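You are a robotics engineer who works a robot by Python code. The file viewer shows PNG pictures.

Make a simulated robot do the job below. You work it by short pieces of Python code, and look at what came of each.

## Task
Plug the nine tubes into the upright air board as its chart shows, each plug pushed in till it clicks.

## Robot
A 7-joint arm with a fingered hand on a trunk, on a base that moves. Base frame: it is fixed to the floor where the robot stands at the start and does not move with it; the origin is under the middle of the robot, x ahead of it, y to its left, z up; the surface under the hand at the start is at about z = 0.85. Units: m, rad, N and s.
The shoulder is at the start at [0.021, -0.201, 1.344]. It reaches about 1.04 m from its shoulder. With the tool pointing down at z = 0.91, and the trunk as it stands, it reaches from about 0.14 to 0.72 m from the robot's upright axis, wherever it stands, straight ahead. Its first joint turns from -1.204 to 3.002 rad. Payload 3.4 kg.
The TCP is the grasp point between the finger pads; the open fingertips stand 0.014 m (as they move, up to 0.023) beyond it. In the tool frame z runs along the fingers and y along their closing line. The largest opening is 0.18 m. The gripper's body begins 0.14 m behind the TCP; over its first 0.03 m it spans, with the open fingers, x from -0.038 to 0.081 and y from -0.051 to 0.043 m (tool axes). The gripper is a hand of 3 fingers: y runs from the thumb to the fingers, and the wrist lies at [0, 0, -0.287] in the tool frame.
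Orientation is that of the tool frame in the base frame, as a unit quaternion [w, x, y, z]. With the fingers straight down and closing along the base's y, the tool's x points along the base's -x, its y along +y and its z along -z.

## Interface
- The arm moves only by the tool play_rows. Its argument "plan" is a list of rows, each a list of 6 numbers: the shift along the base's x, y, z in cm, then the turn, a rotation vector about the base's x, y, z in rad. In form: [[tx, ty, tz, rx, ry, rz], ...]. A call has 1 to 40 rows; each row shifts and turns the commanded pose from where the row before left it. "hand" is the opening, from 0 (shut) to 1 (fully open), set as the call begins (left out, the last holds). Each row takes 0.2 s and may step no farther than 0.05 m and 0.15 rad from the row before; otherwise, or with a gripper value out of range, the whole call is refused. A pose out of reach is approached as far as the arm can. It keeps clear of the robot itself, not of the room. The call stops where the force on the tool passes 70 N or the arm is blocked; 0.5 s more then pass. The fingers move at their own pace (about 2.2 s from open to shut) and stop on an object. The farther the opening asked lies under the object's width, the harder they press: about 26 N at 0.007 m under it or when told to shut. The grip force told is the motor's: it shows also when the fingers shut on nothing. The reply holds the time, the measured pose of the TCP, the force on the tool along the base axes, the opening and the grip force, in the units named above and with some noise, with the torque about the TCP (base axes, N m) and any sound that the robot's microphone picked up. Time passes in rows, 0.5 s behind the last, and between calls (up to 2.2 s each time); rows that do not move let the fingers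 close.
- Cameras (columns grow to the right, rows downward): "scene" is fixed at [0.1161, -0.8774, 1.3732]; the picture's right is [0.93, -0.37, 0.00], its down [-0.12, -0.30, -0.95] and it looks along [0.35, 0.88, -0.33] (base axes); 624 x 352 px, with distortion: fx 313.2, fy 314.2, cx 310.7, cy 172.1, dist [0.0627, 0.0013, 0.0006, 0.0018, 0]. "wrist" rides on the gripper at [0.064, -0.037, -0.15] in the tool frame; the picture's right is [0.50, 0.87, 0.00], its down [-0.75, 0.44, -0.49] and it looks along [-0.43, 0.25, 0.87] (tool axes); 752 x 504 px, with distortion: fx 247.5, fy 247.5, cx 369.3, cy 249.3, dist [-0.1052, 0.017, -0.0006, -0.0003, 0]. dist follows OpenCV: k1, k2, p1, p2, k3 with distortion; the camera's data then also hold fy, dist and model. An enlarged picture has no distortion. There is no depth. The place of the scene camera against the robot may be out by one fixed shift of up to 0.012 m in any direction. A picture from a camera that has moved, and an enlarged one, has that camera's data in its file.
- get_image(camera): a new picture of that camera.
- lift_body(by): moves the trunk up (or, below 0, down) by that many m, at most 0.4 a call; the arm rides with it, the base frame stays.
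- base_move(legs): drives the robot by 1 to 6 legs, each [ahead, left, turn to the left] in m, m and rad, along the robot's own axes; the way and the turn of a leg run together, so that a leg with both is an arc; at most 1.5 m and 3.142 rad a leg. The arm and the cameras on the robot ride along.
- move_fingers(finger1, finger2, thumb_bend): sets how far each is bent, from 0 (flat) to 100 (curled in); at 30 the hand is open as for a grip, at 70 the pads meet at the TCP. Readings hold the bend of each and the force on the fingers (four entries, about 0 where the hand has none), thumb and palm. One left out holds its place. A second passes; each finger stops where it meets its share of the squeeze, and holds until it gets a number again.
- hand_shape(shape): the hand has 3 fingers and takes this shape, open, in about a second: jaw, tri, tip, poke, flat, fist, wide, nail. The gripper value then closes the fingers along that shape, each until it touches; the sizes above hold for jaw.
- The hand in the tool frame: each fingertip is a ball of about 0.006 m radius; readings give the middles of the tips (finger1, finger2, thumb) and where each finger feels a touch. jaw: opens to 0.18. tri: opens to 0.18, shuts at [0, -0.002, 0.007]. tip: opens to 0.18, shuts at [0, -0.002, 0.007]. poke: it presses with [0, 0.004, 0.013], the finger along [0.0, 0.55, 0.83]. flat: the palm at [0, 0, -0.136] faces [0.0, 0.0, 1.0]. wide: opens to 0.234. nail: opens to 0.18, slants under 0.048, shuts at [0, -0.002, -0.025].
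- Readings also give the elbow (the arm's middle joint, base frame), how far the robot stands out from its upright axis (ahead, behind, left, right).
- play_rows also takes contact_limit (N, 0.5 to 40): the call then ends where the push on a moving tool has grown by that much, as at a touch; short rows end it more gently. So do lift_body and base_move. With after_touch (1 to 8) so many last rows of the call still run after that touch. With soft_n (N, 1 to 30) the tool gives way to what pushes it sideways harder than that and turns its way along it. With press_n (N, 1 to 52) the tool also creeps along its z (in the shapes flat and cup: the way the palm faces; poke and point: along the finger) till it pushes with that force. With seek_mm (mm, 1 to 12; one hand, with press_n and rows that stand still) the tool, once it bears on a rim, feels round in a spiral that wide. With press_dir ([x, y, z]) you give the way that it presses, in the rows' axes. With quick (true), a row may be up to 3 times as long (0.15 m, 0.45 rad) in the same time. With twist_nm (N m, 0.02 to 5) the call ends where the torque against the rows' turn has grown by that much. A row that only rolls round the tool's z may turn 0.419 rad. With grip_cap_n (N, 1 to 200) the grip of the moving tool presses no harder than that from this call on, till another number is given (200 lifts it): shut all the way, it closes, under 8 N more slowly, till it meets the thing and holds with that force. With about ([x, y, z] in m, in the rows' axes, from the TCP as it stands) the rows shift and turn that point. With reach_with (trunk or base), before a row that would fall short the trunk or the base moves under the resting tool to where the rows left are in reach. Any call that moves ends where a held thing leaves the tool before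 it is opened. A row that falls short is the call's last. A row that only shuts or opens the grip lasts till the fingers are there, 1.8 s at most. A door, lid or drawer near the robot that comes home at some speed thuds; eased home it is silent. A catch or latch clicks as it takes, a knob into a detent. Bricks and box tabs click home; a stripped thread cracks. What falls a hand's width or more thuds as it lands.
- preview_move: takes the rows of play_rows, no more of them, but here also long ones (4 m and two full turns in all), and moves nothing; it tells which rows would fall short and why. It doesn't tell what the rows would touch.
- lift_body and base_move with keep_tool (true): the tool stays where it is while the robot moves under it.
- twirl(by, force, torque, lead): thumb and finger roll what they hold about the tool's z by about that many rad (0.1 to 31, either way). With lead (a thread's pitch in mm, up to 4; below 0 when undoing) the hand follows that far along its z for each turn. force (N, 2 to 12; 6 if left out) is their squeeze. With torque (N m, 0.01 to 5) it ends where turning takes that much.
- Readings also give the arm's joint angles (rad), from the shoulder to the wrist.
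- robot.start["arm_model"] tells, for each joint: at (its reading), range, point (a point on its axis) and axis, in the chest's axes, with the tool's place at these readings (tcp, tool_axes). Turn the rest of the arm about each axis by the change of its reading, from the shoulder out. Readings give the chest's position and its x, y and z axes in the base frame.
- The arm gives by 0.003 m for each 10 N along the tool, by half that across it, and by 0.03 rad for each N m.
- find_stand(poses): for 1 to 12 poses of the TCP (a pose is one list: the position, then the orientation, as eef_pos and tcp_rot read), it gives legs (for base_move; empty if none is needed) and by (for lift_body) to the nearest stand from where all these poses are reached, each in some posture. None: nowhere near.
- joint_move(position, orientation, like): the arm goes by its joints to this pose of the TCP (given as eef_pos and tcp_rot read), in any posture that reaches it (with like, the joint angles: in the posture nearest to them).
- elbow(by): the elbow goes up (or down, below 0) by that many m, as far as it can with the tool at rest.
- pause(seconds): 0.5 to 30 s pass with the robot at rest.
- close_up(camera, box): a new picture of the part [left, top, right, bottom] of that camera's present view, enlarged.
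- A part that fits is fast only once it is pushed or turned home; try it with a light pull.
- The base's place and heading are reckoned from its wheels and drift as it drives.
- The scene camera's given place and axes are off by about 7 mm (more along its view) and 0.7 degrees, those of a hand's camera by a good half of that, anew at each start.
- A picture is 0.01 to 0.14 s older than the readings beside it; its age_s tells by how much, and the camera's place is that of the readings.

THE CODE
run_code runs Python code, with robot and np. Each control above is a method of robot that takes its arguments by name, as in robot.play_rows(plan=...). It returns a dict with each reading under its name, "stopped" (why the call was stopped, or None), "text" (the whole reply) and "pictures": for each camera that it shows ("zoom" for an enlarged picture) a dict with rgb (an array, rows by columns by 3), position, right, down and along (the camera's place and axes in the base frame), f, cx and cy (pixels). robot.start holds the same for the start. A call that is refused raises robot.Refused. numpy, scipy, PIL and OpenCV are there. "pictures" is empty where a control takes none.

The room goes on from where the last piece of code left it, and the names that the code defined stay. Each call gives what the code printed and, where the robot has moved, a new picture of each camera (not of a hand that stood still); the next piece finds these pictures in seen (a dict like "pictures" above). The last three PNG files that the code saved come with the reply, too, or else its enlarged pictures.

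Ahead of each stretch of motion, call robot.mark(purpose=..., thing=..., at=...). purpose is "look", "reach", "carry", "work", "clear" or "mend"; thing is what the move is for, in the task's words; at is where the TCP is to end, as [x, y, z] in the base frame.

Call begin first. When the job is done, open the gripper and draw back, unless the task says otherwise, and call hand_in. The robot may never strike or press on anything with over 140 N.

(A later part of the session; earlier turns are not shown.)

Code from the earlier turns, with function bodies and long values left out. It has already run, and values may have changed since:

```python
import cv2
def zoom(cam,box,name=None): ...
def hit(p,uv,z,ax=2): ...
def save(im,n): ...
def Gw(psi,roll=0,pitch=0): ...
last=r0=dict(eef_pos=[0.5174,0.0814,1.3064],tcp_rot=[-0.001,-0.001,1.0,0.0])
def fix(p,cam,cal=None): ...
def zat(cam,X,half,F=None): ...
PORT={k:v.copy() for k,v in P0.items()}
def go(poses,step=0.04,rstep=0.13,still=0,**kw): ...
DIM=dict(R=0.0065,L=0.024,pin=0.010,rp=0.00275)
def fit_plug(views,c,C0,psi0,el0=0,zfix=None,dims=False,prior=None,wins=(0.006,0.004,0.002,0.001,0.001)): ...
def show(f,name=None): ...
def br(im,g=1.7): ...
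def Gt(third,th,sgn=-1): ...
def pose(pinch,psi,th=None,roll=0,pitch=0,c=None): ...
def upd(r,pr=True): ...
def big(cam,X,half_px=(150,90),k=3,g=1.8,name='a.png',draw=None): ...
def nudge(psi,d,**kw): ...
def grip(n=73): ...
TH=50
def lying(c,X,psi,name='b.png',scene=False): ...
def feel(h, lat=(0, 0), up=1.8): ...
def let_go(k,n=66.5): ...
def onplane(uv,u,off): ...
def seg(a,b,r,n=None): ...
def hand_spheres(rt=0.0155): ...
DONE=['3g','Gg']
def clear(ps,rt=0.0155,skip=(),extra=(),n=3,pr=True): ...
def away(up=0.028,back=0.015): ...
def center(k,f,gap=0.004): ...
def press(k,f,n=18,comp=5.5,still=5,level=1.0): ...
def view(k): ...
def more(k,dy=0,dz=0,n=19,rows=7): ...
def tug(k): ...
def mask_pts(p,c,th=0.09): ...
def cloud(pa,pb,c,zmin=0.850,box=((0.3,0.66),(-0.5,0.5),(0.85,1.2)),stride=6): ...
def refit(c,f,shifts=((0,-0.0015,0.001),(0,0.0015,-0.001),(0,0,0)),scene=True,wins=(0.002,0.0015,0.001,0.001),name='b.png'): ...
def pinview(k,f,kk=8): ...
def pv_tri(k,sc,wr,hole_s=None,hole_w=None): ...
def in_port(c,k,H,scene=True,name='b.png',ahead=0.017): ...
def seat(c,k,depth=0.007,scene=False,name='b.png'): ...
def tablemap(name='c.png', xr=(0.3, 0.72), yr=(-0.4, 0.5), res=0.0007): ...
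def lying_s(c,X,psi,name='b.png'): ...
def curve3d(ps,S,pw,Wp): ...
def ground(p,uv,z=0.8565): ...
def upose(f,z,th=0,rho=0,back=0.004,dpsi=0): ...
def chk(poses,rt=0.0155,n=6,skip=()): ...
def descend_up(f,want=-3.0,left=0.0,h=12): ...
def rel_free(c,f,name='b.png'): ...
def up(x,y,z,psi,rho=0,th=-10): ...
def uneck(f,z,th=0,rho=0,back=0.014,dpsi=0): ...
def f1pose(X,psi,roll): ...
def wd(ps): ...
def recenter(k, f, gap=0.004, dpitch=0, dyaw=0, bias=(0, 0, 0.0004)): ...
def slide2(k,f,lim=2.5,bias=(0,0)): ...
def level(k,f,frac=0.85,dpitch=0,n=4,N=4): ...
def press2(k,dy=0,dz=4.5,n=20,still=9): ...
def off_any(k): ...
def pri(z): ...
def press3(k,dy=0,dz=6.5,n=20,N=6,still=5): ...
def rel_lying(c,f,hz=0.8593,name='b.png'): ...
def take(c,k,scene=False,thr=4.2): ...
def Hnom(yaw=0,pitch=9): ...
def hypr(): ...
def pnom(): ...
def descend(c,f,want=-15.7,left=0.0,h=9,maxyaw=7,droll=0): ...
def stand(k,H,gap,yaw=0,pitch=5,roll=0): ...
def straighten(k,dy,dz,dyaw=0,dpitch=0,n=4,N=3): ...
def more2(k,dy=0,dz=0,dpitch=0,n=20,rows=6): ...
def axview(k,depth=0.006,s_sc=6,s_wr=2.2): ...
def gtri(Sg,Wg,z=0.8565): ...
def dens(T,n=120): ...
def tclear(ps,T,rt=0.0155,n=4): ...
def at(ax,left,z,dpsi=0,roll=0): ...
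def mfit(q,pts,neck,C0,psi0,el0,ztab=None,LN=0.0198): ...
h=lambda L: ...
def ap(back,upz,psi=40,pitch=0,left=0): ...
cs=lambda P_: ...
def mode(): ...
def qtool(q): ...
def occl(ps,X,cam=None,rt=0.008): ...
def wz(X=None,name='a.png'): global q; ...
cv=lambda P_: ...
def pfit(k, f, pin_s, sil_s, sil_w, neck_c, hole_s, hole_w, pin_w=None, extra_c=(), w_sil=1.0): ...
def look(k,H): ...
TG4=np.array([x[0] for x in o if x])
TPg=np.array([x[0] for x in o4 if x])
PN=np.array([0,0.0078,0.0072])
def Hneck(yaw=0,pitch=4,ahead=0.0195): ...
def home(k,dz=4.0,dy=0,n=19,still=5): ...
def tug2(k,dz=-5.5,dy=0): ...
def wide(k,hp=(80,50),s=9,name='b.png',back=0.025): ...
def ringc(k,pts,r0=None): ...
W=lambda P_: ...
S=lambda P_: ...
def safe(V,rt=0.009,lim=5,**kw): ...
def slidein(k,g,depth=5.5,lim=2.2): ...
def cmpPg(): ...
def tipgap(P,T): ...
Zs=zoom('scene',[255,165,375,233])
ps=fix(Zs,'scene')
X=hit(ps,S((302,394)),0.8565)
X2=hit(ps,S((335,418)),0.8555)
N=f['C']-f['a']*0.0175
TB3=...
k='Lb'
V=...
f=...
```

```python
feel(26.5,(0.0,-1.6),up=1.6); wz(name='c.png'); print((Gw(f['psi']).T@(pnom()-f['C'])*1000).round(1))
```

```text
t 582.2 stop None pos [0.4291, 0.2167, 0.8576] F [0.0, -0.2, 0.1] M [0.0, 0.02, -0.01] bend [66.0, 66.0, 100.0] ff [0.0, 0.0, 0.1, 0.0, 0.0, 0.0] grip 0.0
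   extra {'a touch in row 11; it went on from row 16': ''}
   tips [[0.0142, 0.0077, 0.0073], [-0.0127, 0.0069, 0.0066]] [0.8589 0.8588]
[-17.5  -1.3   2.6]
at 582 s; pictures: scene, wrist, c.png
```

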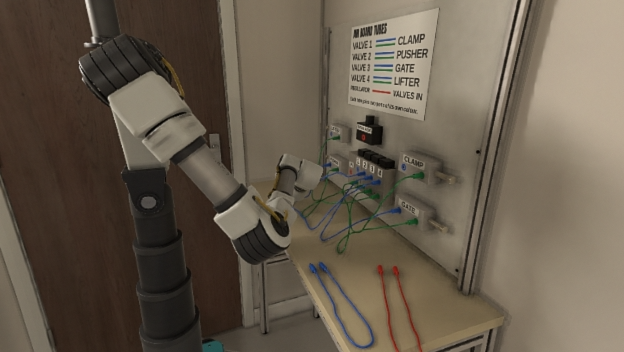

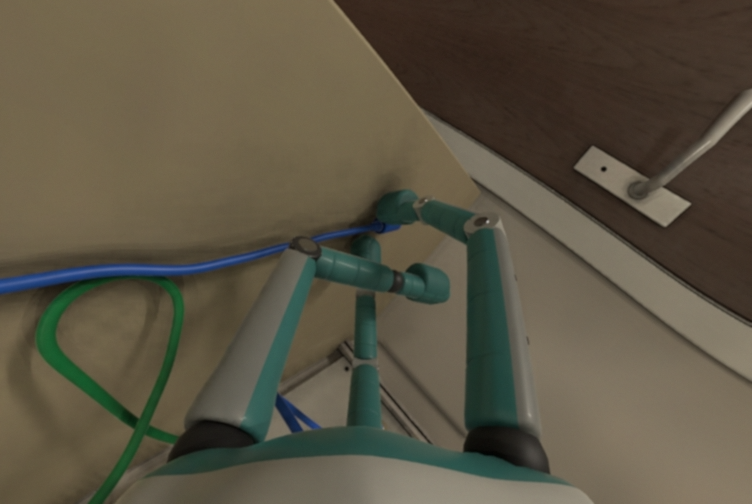

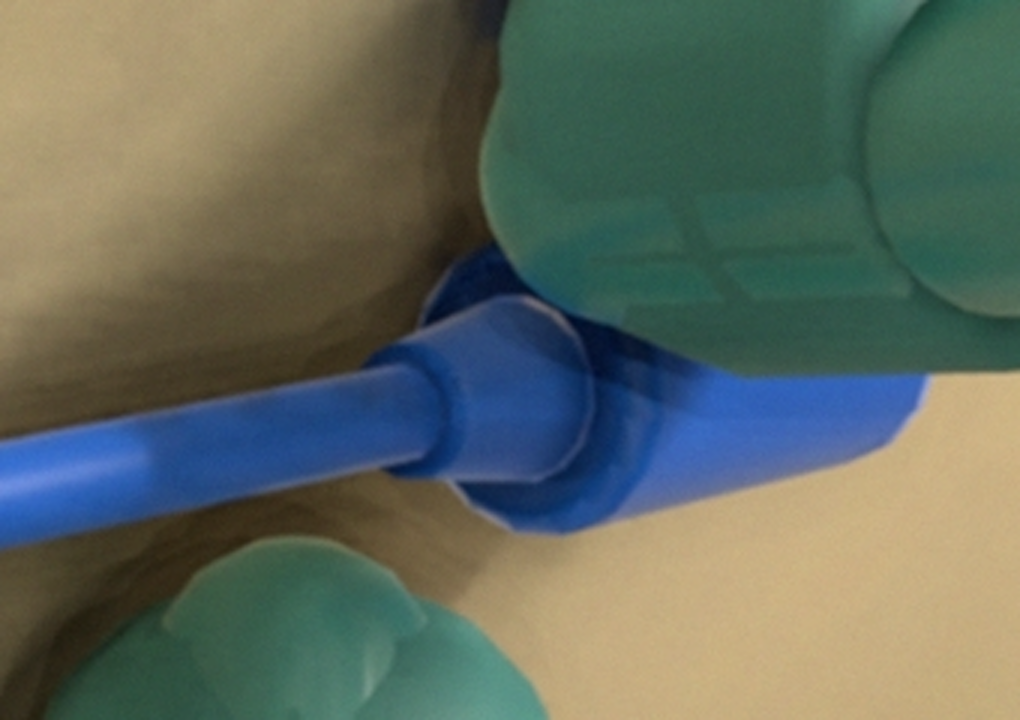

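```python
nudge(95,[1.0,1.5,-0.6]); wz(name='a.png')
ok=grip(73); mode()
if ok:
    robot.mark(purpose='carry',thing='blue tube plug to LIFTER blue port',at=[0.598,0.269,1.106])
    upd(robot.play_rows(plan=[[0,0,0.25,0,0,0],[0,-0.05,0.5,0,0,0],[0,-0.1,0.7,0,0,0]],grip_cap_n=12)); mode()
wz(name='c.png')
```

```text
t 582.8 stop None pos [0.4281, 0.2182, 0.8561] F [0.5, -0.4, 0.3] M [-0.01, 0.0, 0.02] bend [66.0, 66.0, 100.0] ff [0.0, 0.0, 0.1, 0.1, 0.0, 0.0] grip 0.0
t 583.8 stop None pos [0.4271, 0.2188, 0.8584] F [0.27, 0.37, 1.89] M [0.04, 0.0, -0.01] bend [69.0, 70.0, 100.0] ff [6.8, 4.8, 0.0, 0.1, 0.0, 0.0] grip 5.6
   extra {'touch': [[0.0057, 0.0018, 0.0086], [-0.0032, 0.0035, 0.0059], None]}
   tips [[0.0078, 0.0039, 0.0063], [-0.0055, 0.0027, 0.0041]] [0.8572 0.8578]
   MODE ff [6.8, 4.8] sep 13.5 y 3.9 2.7 fw 1.2 up -1.8 lat 4.5
t 584.8 stop None pos [0.4269, 0.2161, 0.8699] F [-0.3, -0.4, -1.7] M [-0.03, 0.0, 0.0] bend [69.0, 71.0, 100.0] ff [4.7, 4.6, 0.0, 0.1, 0.0, 0.0] grip 4.8
   extra {'touch': [[0.0041, 0.002, 0.0058], [-0.0013, 0.0018, 0.006], None]}
   MODE ff [4.7, 4.6] sep 14.8 y 2.0 1.8 fw 0.9 up -0.8 lat 2.7
at 585 s; pictures: scene, wrist, a.png, c.png
```

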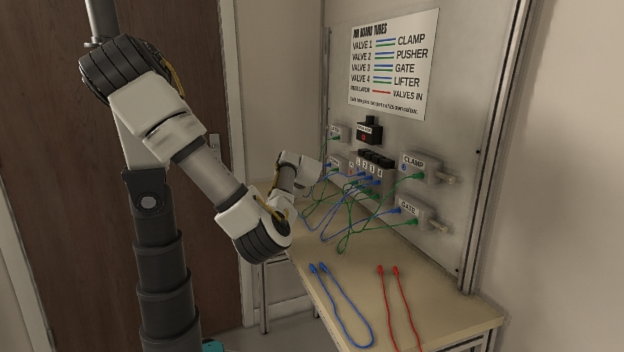

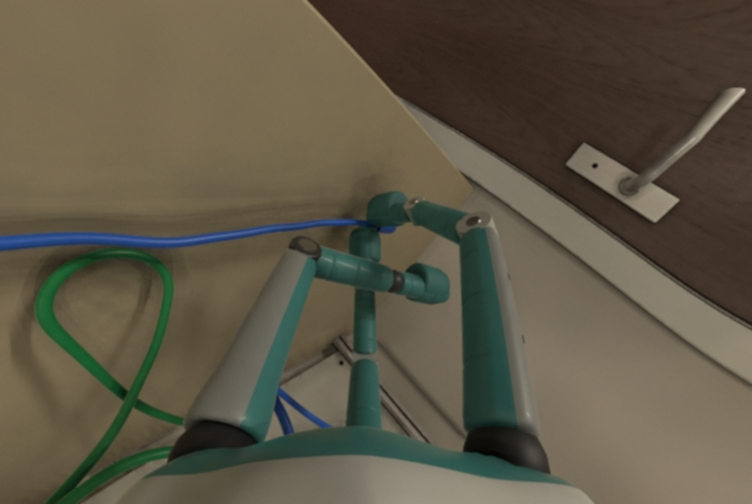

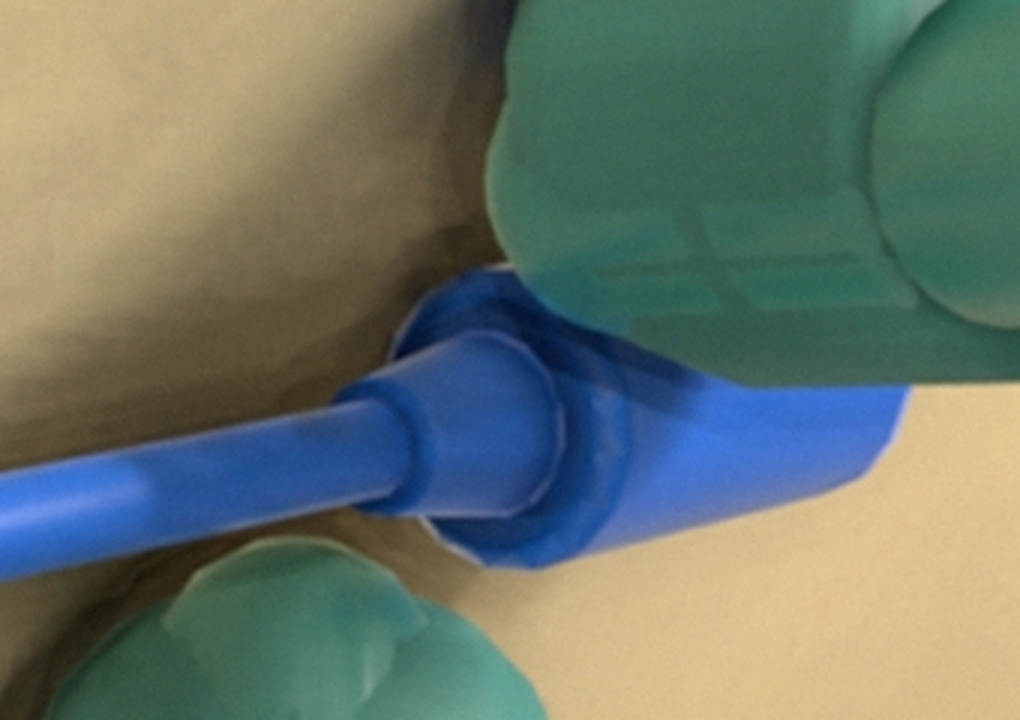

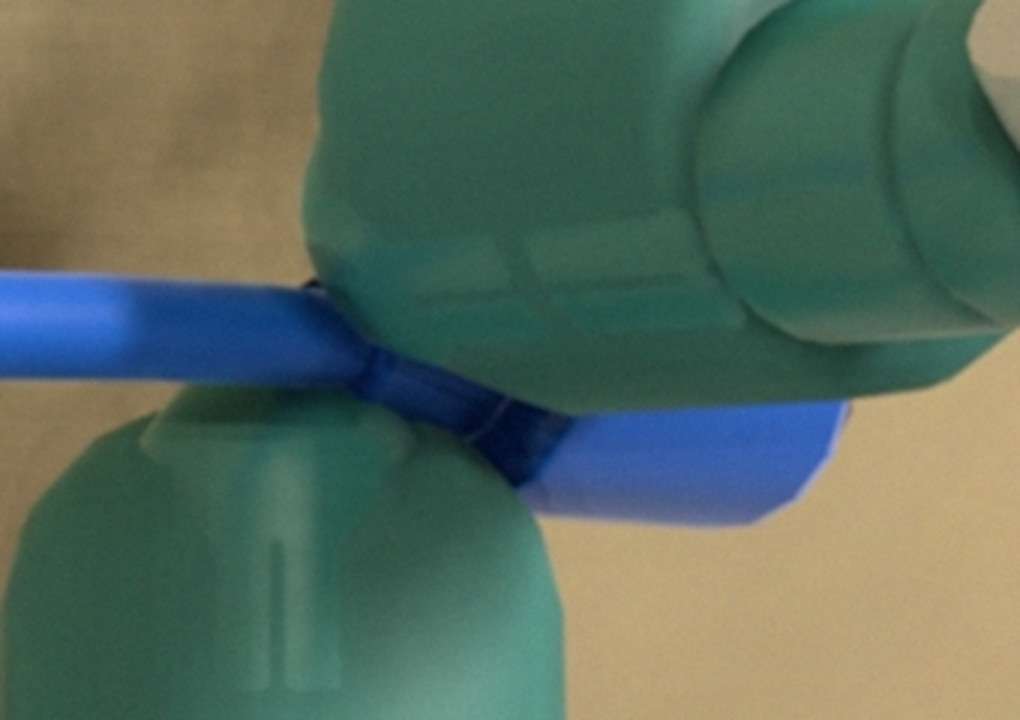

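```python
H=Hneck(0,3); H['C']=H['C']+Gt('th',TH)@np.array([-0.001,0.0015,-0.001]); H['tip']=H['C']+H['a']*0.022
V=[pose([0.43,0.225,0.92],85,c=PN),pose([0.455,0.24,1.0],55,c=PN),pose([0.50,0.26,1.07],22,c=PN),pose([0.55,0.269,1.10],6,c=PN),stand(k,H,0.028,2,1),stand(k,H,0.010,2,1)]
for P in V: print(wd(P),tclear(P,TG4,n=1)[0][:2],tclear(P,TB3,n=1)[0][:2])
if safe(V):
    r=go(V,step=0.03,still=1); mode()
    if not r['stopped']: f=look(k,H)
```

```text
0.5 ('f2prox', 51) ('thprox', 58)
0.427 ('f2mid', 71) ('f2thim', 108)
0.47 ('f2thim', 71) ('f2dist', 128)
0.543 ('f2thim', 56) ('f2dist', 132)
0.574 ('f2thim', 41) ('f1dist', 127)
0.585 ('f2thim', 36) ('f1dist', 125)
   clearance per leg [99, 112, 92, 58, 40, 37] | every row is in reach
t 588.6 stop None pos [0.5931, 0.2683, 1.1052] F [0.3, 0.1, 0.3] M [0.01, 0.0, 0.0] bend [69.0, 71.0, 100.0] ff [4.2, 3.4, 0.0, 0.0, 0.1, 0.1] grip 3.9
   extra {'touch': [[0.0059, 0.0016, 0.007], [-0.0002, 0.001, 0.0063], None]}
   err mm [-1.4  2.3 -2.1] deg [0.18 0.12 0.1 ] q [0.808, -0.354, -1.182, 1.501, -0.171, -1.778, 1.136]
   MODE ff [4.2, 3.4] sep 13.2 y 0.2 2.0 fw 1.6 up -1.1 lat 3.0
   view offset mm [ 0.   0.3 -1.7] ['Pb', 'REG']
   predicted psi 2.1 el 1.9 ball-port [-14.1   1.9  -0.6]
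split at 720
at 589 s; pictures: scene, wrist, a.png, c.png
```

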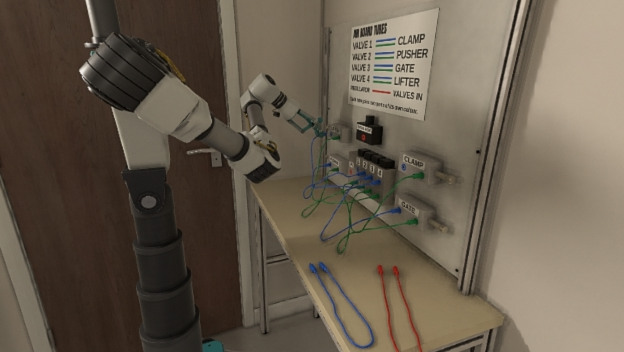

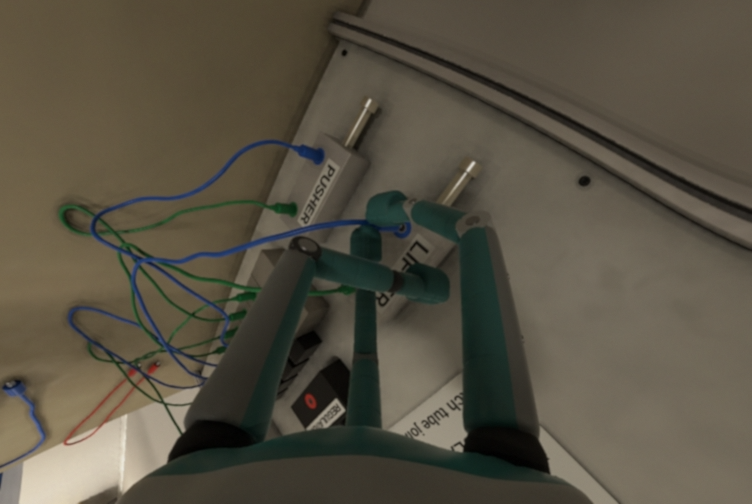

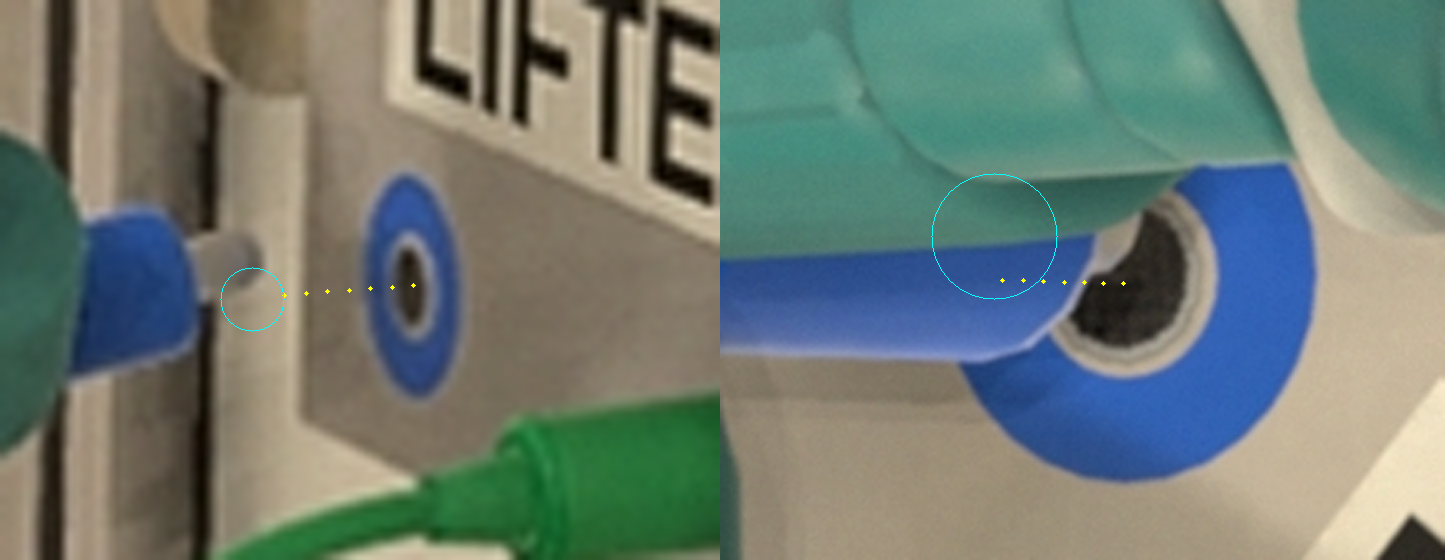

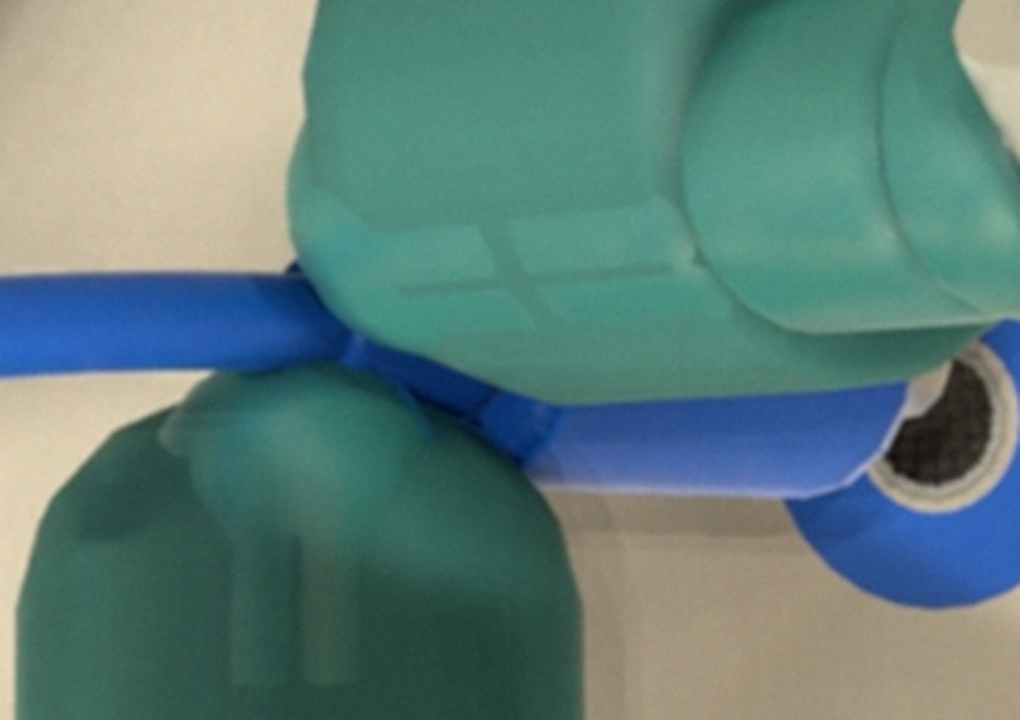

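```python
hw=ringc(k,[(962,368),(1000,428),(1060,470),(1127,483),(1200,466),(1258,423),(1298,358),(1316,272),(1300,190)],r0=0.00915)
g=pfit(k,f,(233,262),[(88,218),(140,205),(170,220),(198,290),(190,345),(72,380)],[(722,353),(850,358),(960,363),(1005,356),(1055,323),(1082,280),(1095,240)],(315,318),(412,286),hw,
       extra_c=[(545,488),(700,495),(800,499),(830,491),(878,460),(900,422),(909,388)]); hypr()
```

```text
ring r 9.16 off [0.  0.1 0.2] res [ 0.2   0.15  0.06 -0.03 -0.06 -0.04 -0.03  0.15  0.27  0.07] hole_w [1128.  284.]
   res [ 0.8  0.6  0.9  0.7  0.3 -0.9  0.2  0.1  0.2 -0.3 -0.2 -0.5 -0.5 -0.2 -0.1 -0.  -0.3  0.7  0.4 -0.   0.4 -0.7  0.5  0.3]
   psi 5.1 el 8.9 ball - port [-14.2   5.    2.2] neck(17)-pinch [ 4.3  0.3 -2. ]
hand yaw,pitch,roll [2.1 1.1 0.2]
at 589 s; pictures: none, as the robot has not moved
```

```python
recenter(k,g,gap=0.0025,dpitch=5,dyaw=-4.2,bias=(0,0,0)); H=g['H']; mode(); print(last['joint angles']); f=look(k,H)
```

```text
t 590.3 stop None pos [0.6008, 0.2659, 1.1059] F [-0.4, 0.6, 0.4] M [0.0, 0.04, 0.01] bend [69.0, 71.0, 100.0] ff [4.0, 3.6, 0.0, 0.1, 0.1, 0.0] grip 4.1
   extra {'touch': [[0.0054, 0.0001, 0.0076], [0.0003, 0.0008, 0.0065], None]}
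   MODE ff [4.0, 3.6] sep 13.2 y 0.2 2.0 fw 1.4 up -2.0 lat 2.6
[0.904, -0.377, -1.171, 1.419, -0.031, -1.836, 1.22]
   view offset mm [0.  0.4 0.3] ['Pb', 'REG']
   predicted psi 1.0 el 3.9 ball-port [-3.7 -0.8 -0.8]
split at 720
at 590 s; pictures: scene, wrist, a.png, c.png
```

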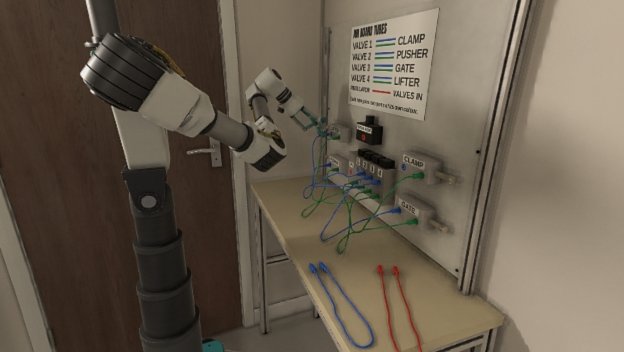

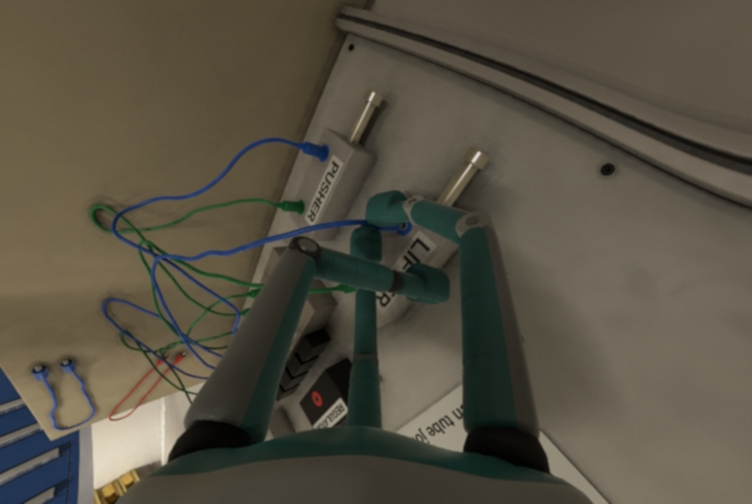

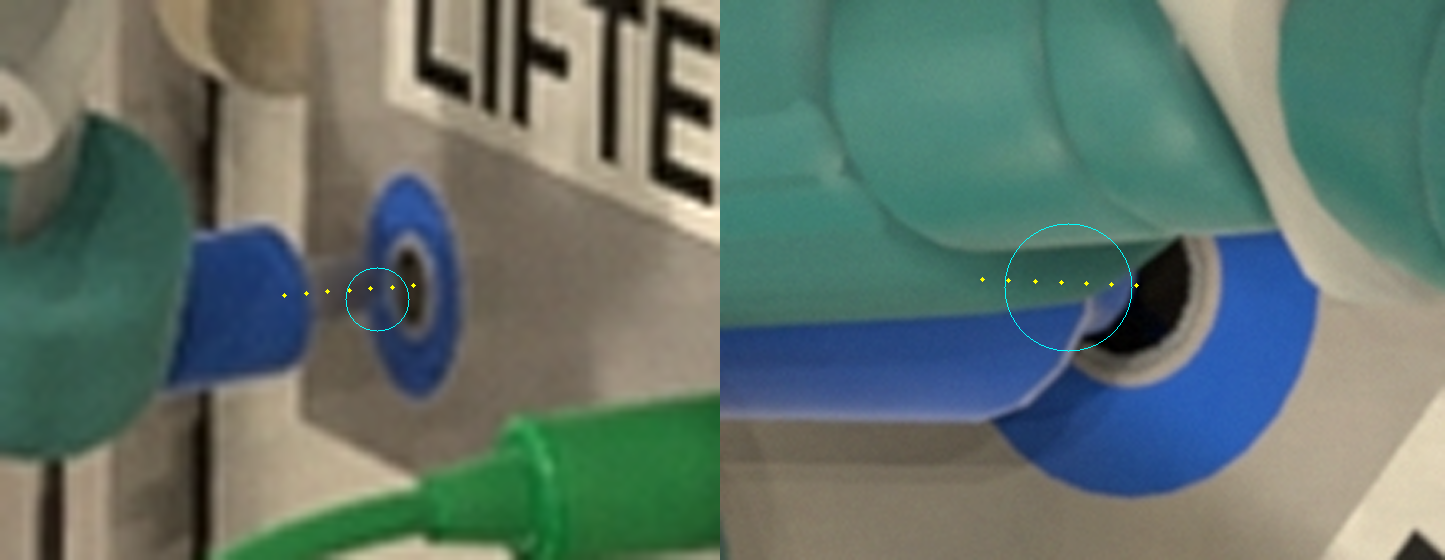

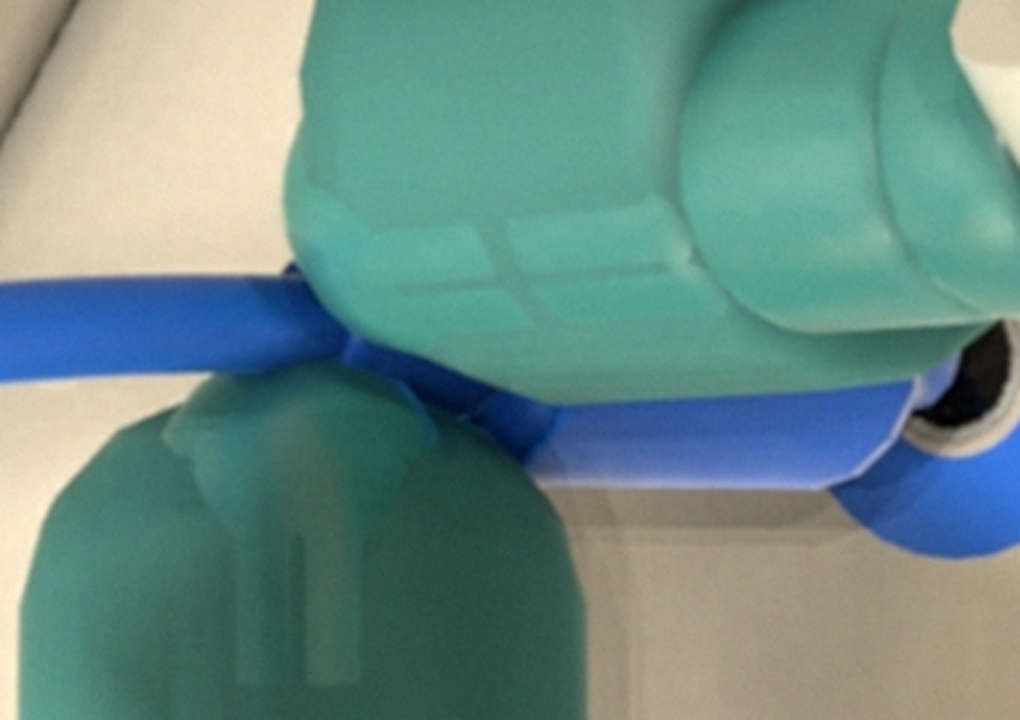

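```python
hw=ringc(k,[(995,425),(1055,477),(1132,497),(1205,480),(1265,436),(1303,368),(1318,295)],r0=0.00915)
g=pfit(k,f,(352,286),[(197,236),(262,225),(290,243),(313,305),(302,362),(170,391)],[(722,416),(850,419),(975,421),(1020,408),(1060,373),(1082,330)],(315,320),(412,286),hw,
       extra_c=[(545,485),(700,488),(815,490),(850,479),(890,446),(908,408)])
e=(g['tip']-g['a']*DIM['rp']-PORT[k])*1000
if np.hypot(e[1],e[2])<1.1: H=g['H']; r=slidein(k,g)
```

```text
ring r 9.15 off [ 0.  -0.2 -0.1] res [ 0.11 -0.03 -0.08 -0.05  0.09  0.02  0.01  0.01] hole_w [1133.  288.]
   res [-0.2 -0.1 -0.1  0.7  0.2 -0.8 -0.1 -0.  -0.   0.1  0.2 -0.1 -0.  -0.   0.  -0.1  0.2 -0.6  0.5  0.1 -0.1  0. ]
   psi 2.3 el 4.1 ball - port [-5.   0.8  0.2] neck(17)-pinch [ 2.8  0.9 -1.3]
t 592.1 stop stopped in row 5: the force on the tool changed by as much as was asked; the commanded pose now lies on the row's line, as far along as the tool got pos [0.6071, 0.2641, 1.1051] F [0.1, -0.7, 0.2] M [-0.02, -0.04, -0.02] bend [70.0, 71.0, 100.0] ff [4.3, 4.1, 0.0, 0.1, 0.1, 0.1] grip 3.7
   extra {'touch': [[0.0052, -0.0006, 0.007], [-0.0001, 0.0014, 0.0068], None], 'stopped in row 5': "the force on the tool changed by as much as was asked; the commanded pose now lies on the row's line, as far along as the tool got"}
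   MODE ff [4.3, 4.1] sep 12.9 y 0.0 2.0 fw 1.7 up -2.2 lat 2.6
   view offset mm [0.  0.8 0.5] ['Pb', 'REG']
at 592 s; pictures: scene, wrist, a.png, b.png
```

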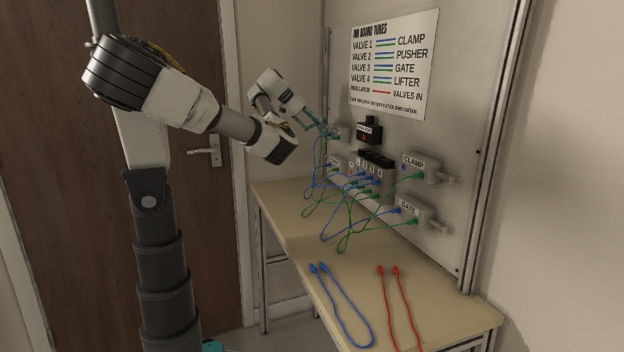

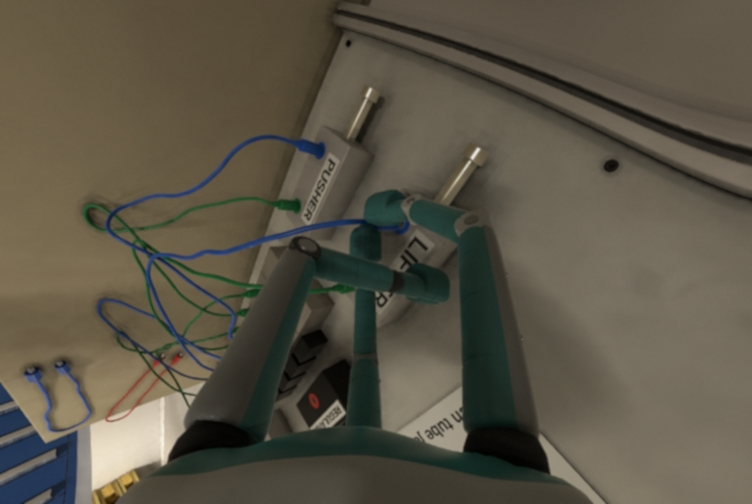

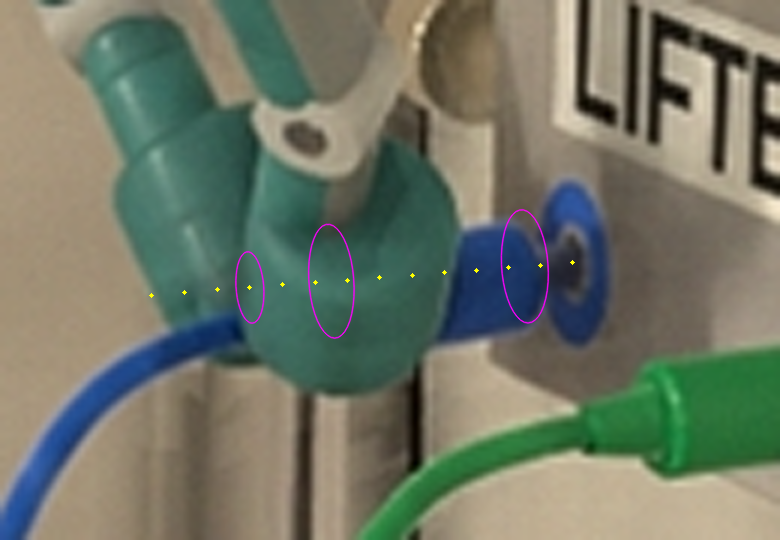

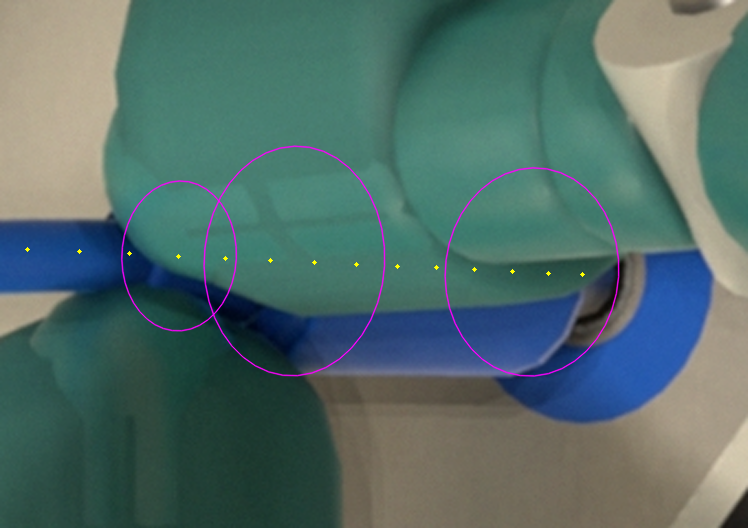

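```python
r=upd(robot.play_rows(plan=[[0,0.095,0.125,0,0,0]]*3,press_n=4,press_dir=[1,0,0])); mode(); axview(k,0.005)
```

```text
t 593.2 stop None pos [0.6082, 0.2681, 1.11] F [-2.1, -1.4, 0.2] M [-0.01, 0.02, -0.02] bend [70.0, 71.0, 100.0] ff [5.0, 6.6, 0.0, 0.0, 0.0, 0.0] grip 5.7
   extra {'touch': [[0.006, -0.0011, 0.0066], [-0.0013, 0.0015, 0.0097], None]}
   MODE ff [5.0, 6.6] sep 12.8 y -0.9 1.2 fw 3.2 up -2.6 lat 3.6
   view offset mm [ 0.  -0.7 -0.2] ['Pb', 'REG']
at 593 s; pictures: scene, wrist, a.png, b.png
```

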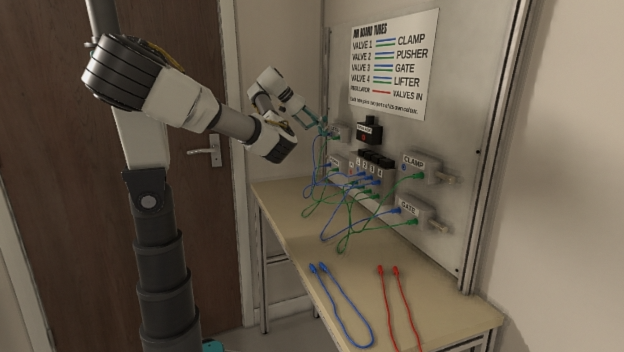

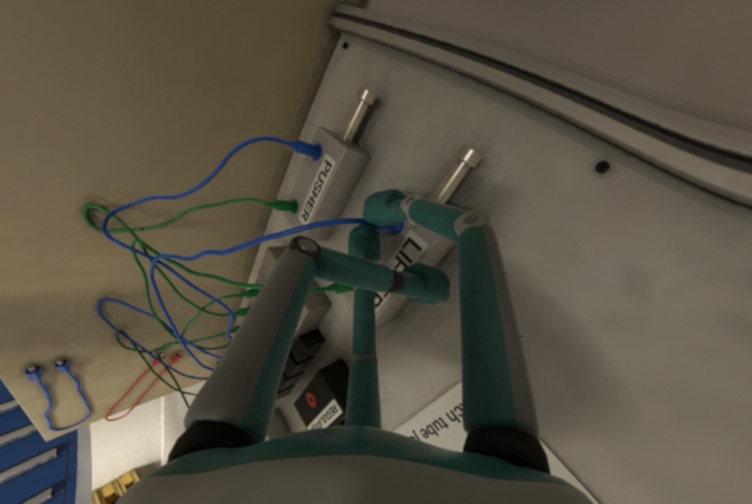

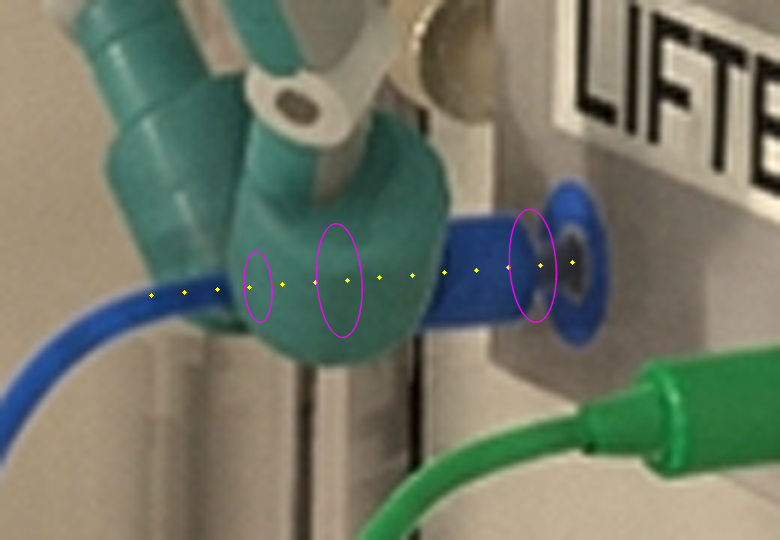

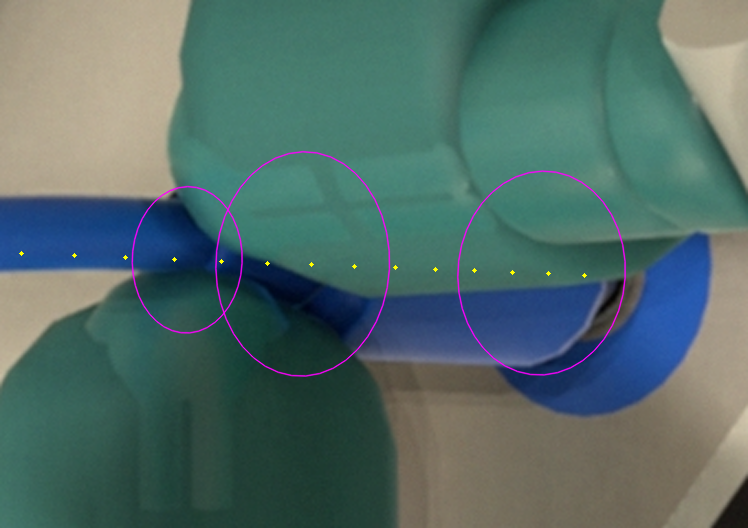

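```python
home(k,dz=2.5,dy=-0.8)
```

```text
t 595.8 stop None pos [0.6209, 0.2687, 1.1127] F [-11.0, -0.58, -0.23] M [-0.02, 0.15, -0.01] bend [71.0, 72.0, 100.0] ff [9.0, 10.9, 0.0, 0.0, 0.0, 0.0] grip 10.4
   extra {'touch': [[0.0057, -0.0061, 0.0078], [-0.0032, -0.0037, 0.0068], None], 'heard': 'snap'}
   MODE ff [9.0, 10.9] sep 13.9 y -7.9 -5.8 fw 5.3 up -1.9 lat 4.5
   HEARD snap [-31.9   1.4   1.6]
   view offset mm [ 0.   0.6 -1.4] ['Pb', 'REG']
at 596 s; pictures: scene, wrist, a.png, b.png
```

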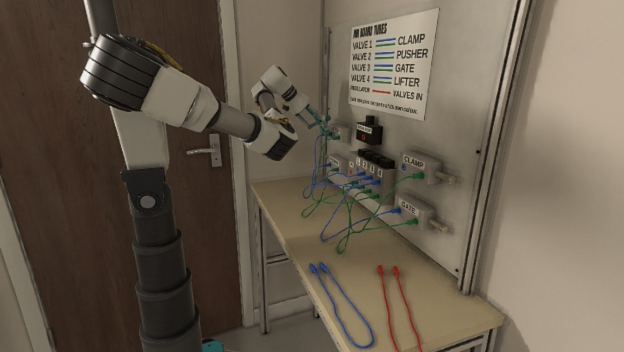

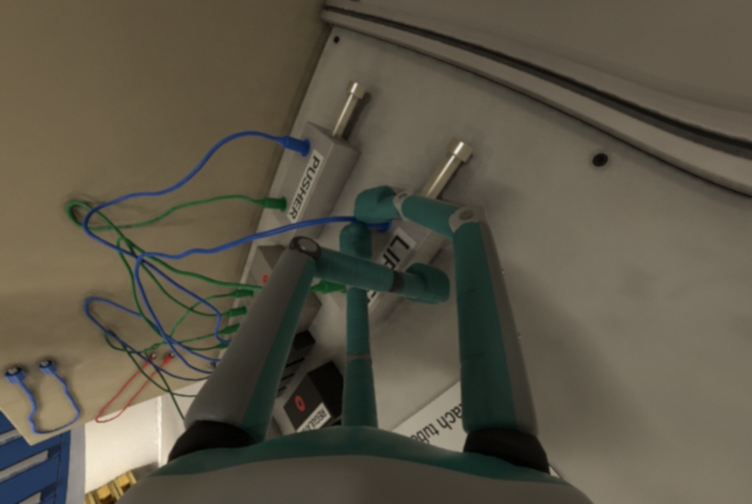

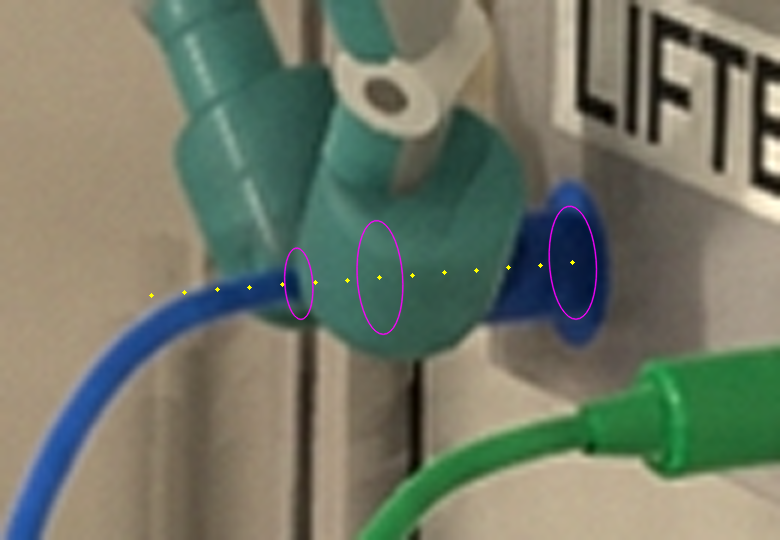

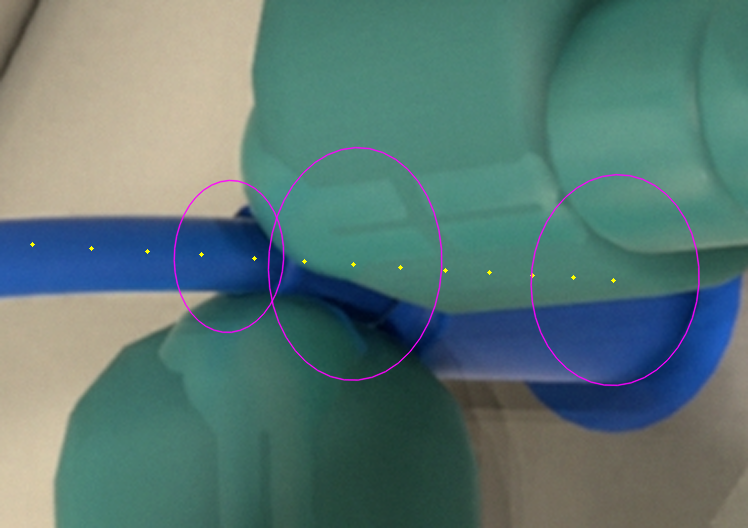

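```python
tug2(k); let_go(k); DONE.append(k)
Zs=zoom('scene',[290,240,440,352]); save(cv2.resize(br(Zs['rgb'],1.6),None,fx=2.2,fy=2.2,interpolation=cv2.INTER_CUBIC),'a.png')
Zb=zoom('scene',[290,120,450,260]); save(cv2.resize(br(Zb['rgb'],1.6),None,fx=2.6,fy=2.6,interpolation=cv2.INTER_CUBIC),'b.png')
fb1=fit_plug([(zat('scene',[0.379,-0.214,0.8565],0.03),'scene')],'b',np.array([0.379,-0.214,0.8565]),91,zfix=0.8565); show(fb1)
fb2=fit_plug([(zat('scene',[0.41,-0.215,0.8565],0.03),'scene')],'b',np.array([0.41,-0.215,0.8565]),95,zfix=0.8565); show(fb2)
fr1=fit_plug([(zat('scene',[0.542,-0.287,0.8565],0.03),'scene')],'r',np.array([0.542,-0.287,0.8565]),67,zfix=0.8565); show(fr1)
fr2=fit_plug([(zat('scene',[0.580,-0.298,0.8565],0.03),'scene')],'r',np.array([0.580,-0.298,0.8565]),64,zfix=0.8565); show(fr2)
```

```text
t 597.6 stop None pos [0.6049, 0.2677, 1.107] F [0.43, -0.18, 0.77] M [-0.02, -0.01, 0.02] bend [69.0, 71.0, 100.0] ff [1.3, 2.1, 0.0, 0.1, 0.0, 0.0] grip 1.9
   extra {'touch': [[0.0041, 0.0058, 0.0099], [-0.0003, 0.0079, 0.01], None]}
   pinch-port [-37.1   0.7   1.9]
t 598.6 stop None pos [0.6069, 0.2673, 1.1067] F [-0.87, -0.18, -0.18] M [0.01, 0.01, 0.0] bend [66.0, 66.0, 100.0] ff [0.1, 0.0, 0.0, 0.1, 0.0, 0.1] grip 0.1
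C [ 0.3789 -0.2143  0.8565] psi 90.8 el -0.0 R 6.39 L 24.00 n [112] inl 72 sd [0.04 0.07 0.02] [0.2 0.1]
C [ 0.4069 -0.2159  0.8565] psi 96.1 el -0.0 R 6.38 L 24.00 n [111] inl 73 sd [0.03 0.07 0.02] [0.2 0.1]
C [ 0.5438 -0.2821  0.8565] psi 64.2 el -0.0 R 6.38 L 24.00 n [111] inl 102 sd [0.04 0.06 0.02] [0.2 0.1]
C [ 0.5796 -0.2993  0.8565] psi 64.1 el -0.0 R 6.39 L 24.00 n [112] inl 102 sd [0.04 0.06 0.02] [0.2 0.1]
at 599 s; pictures: scene, wrist, a.png, b.png
```

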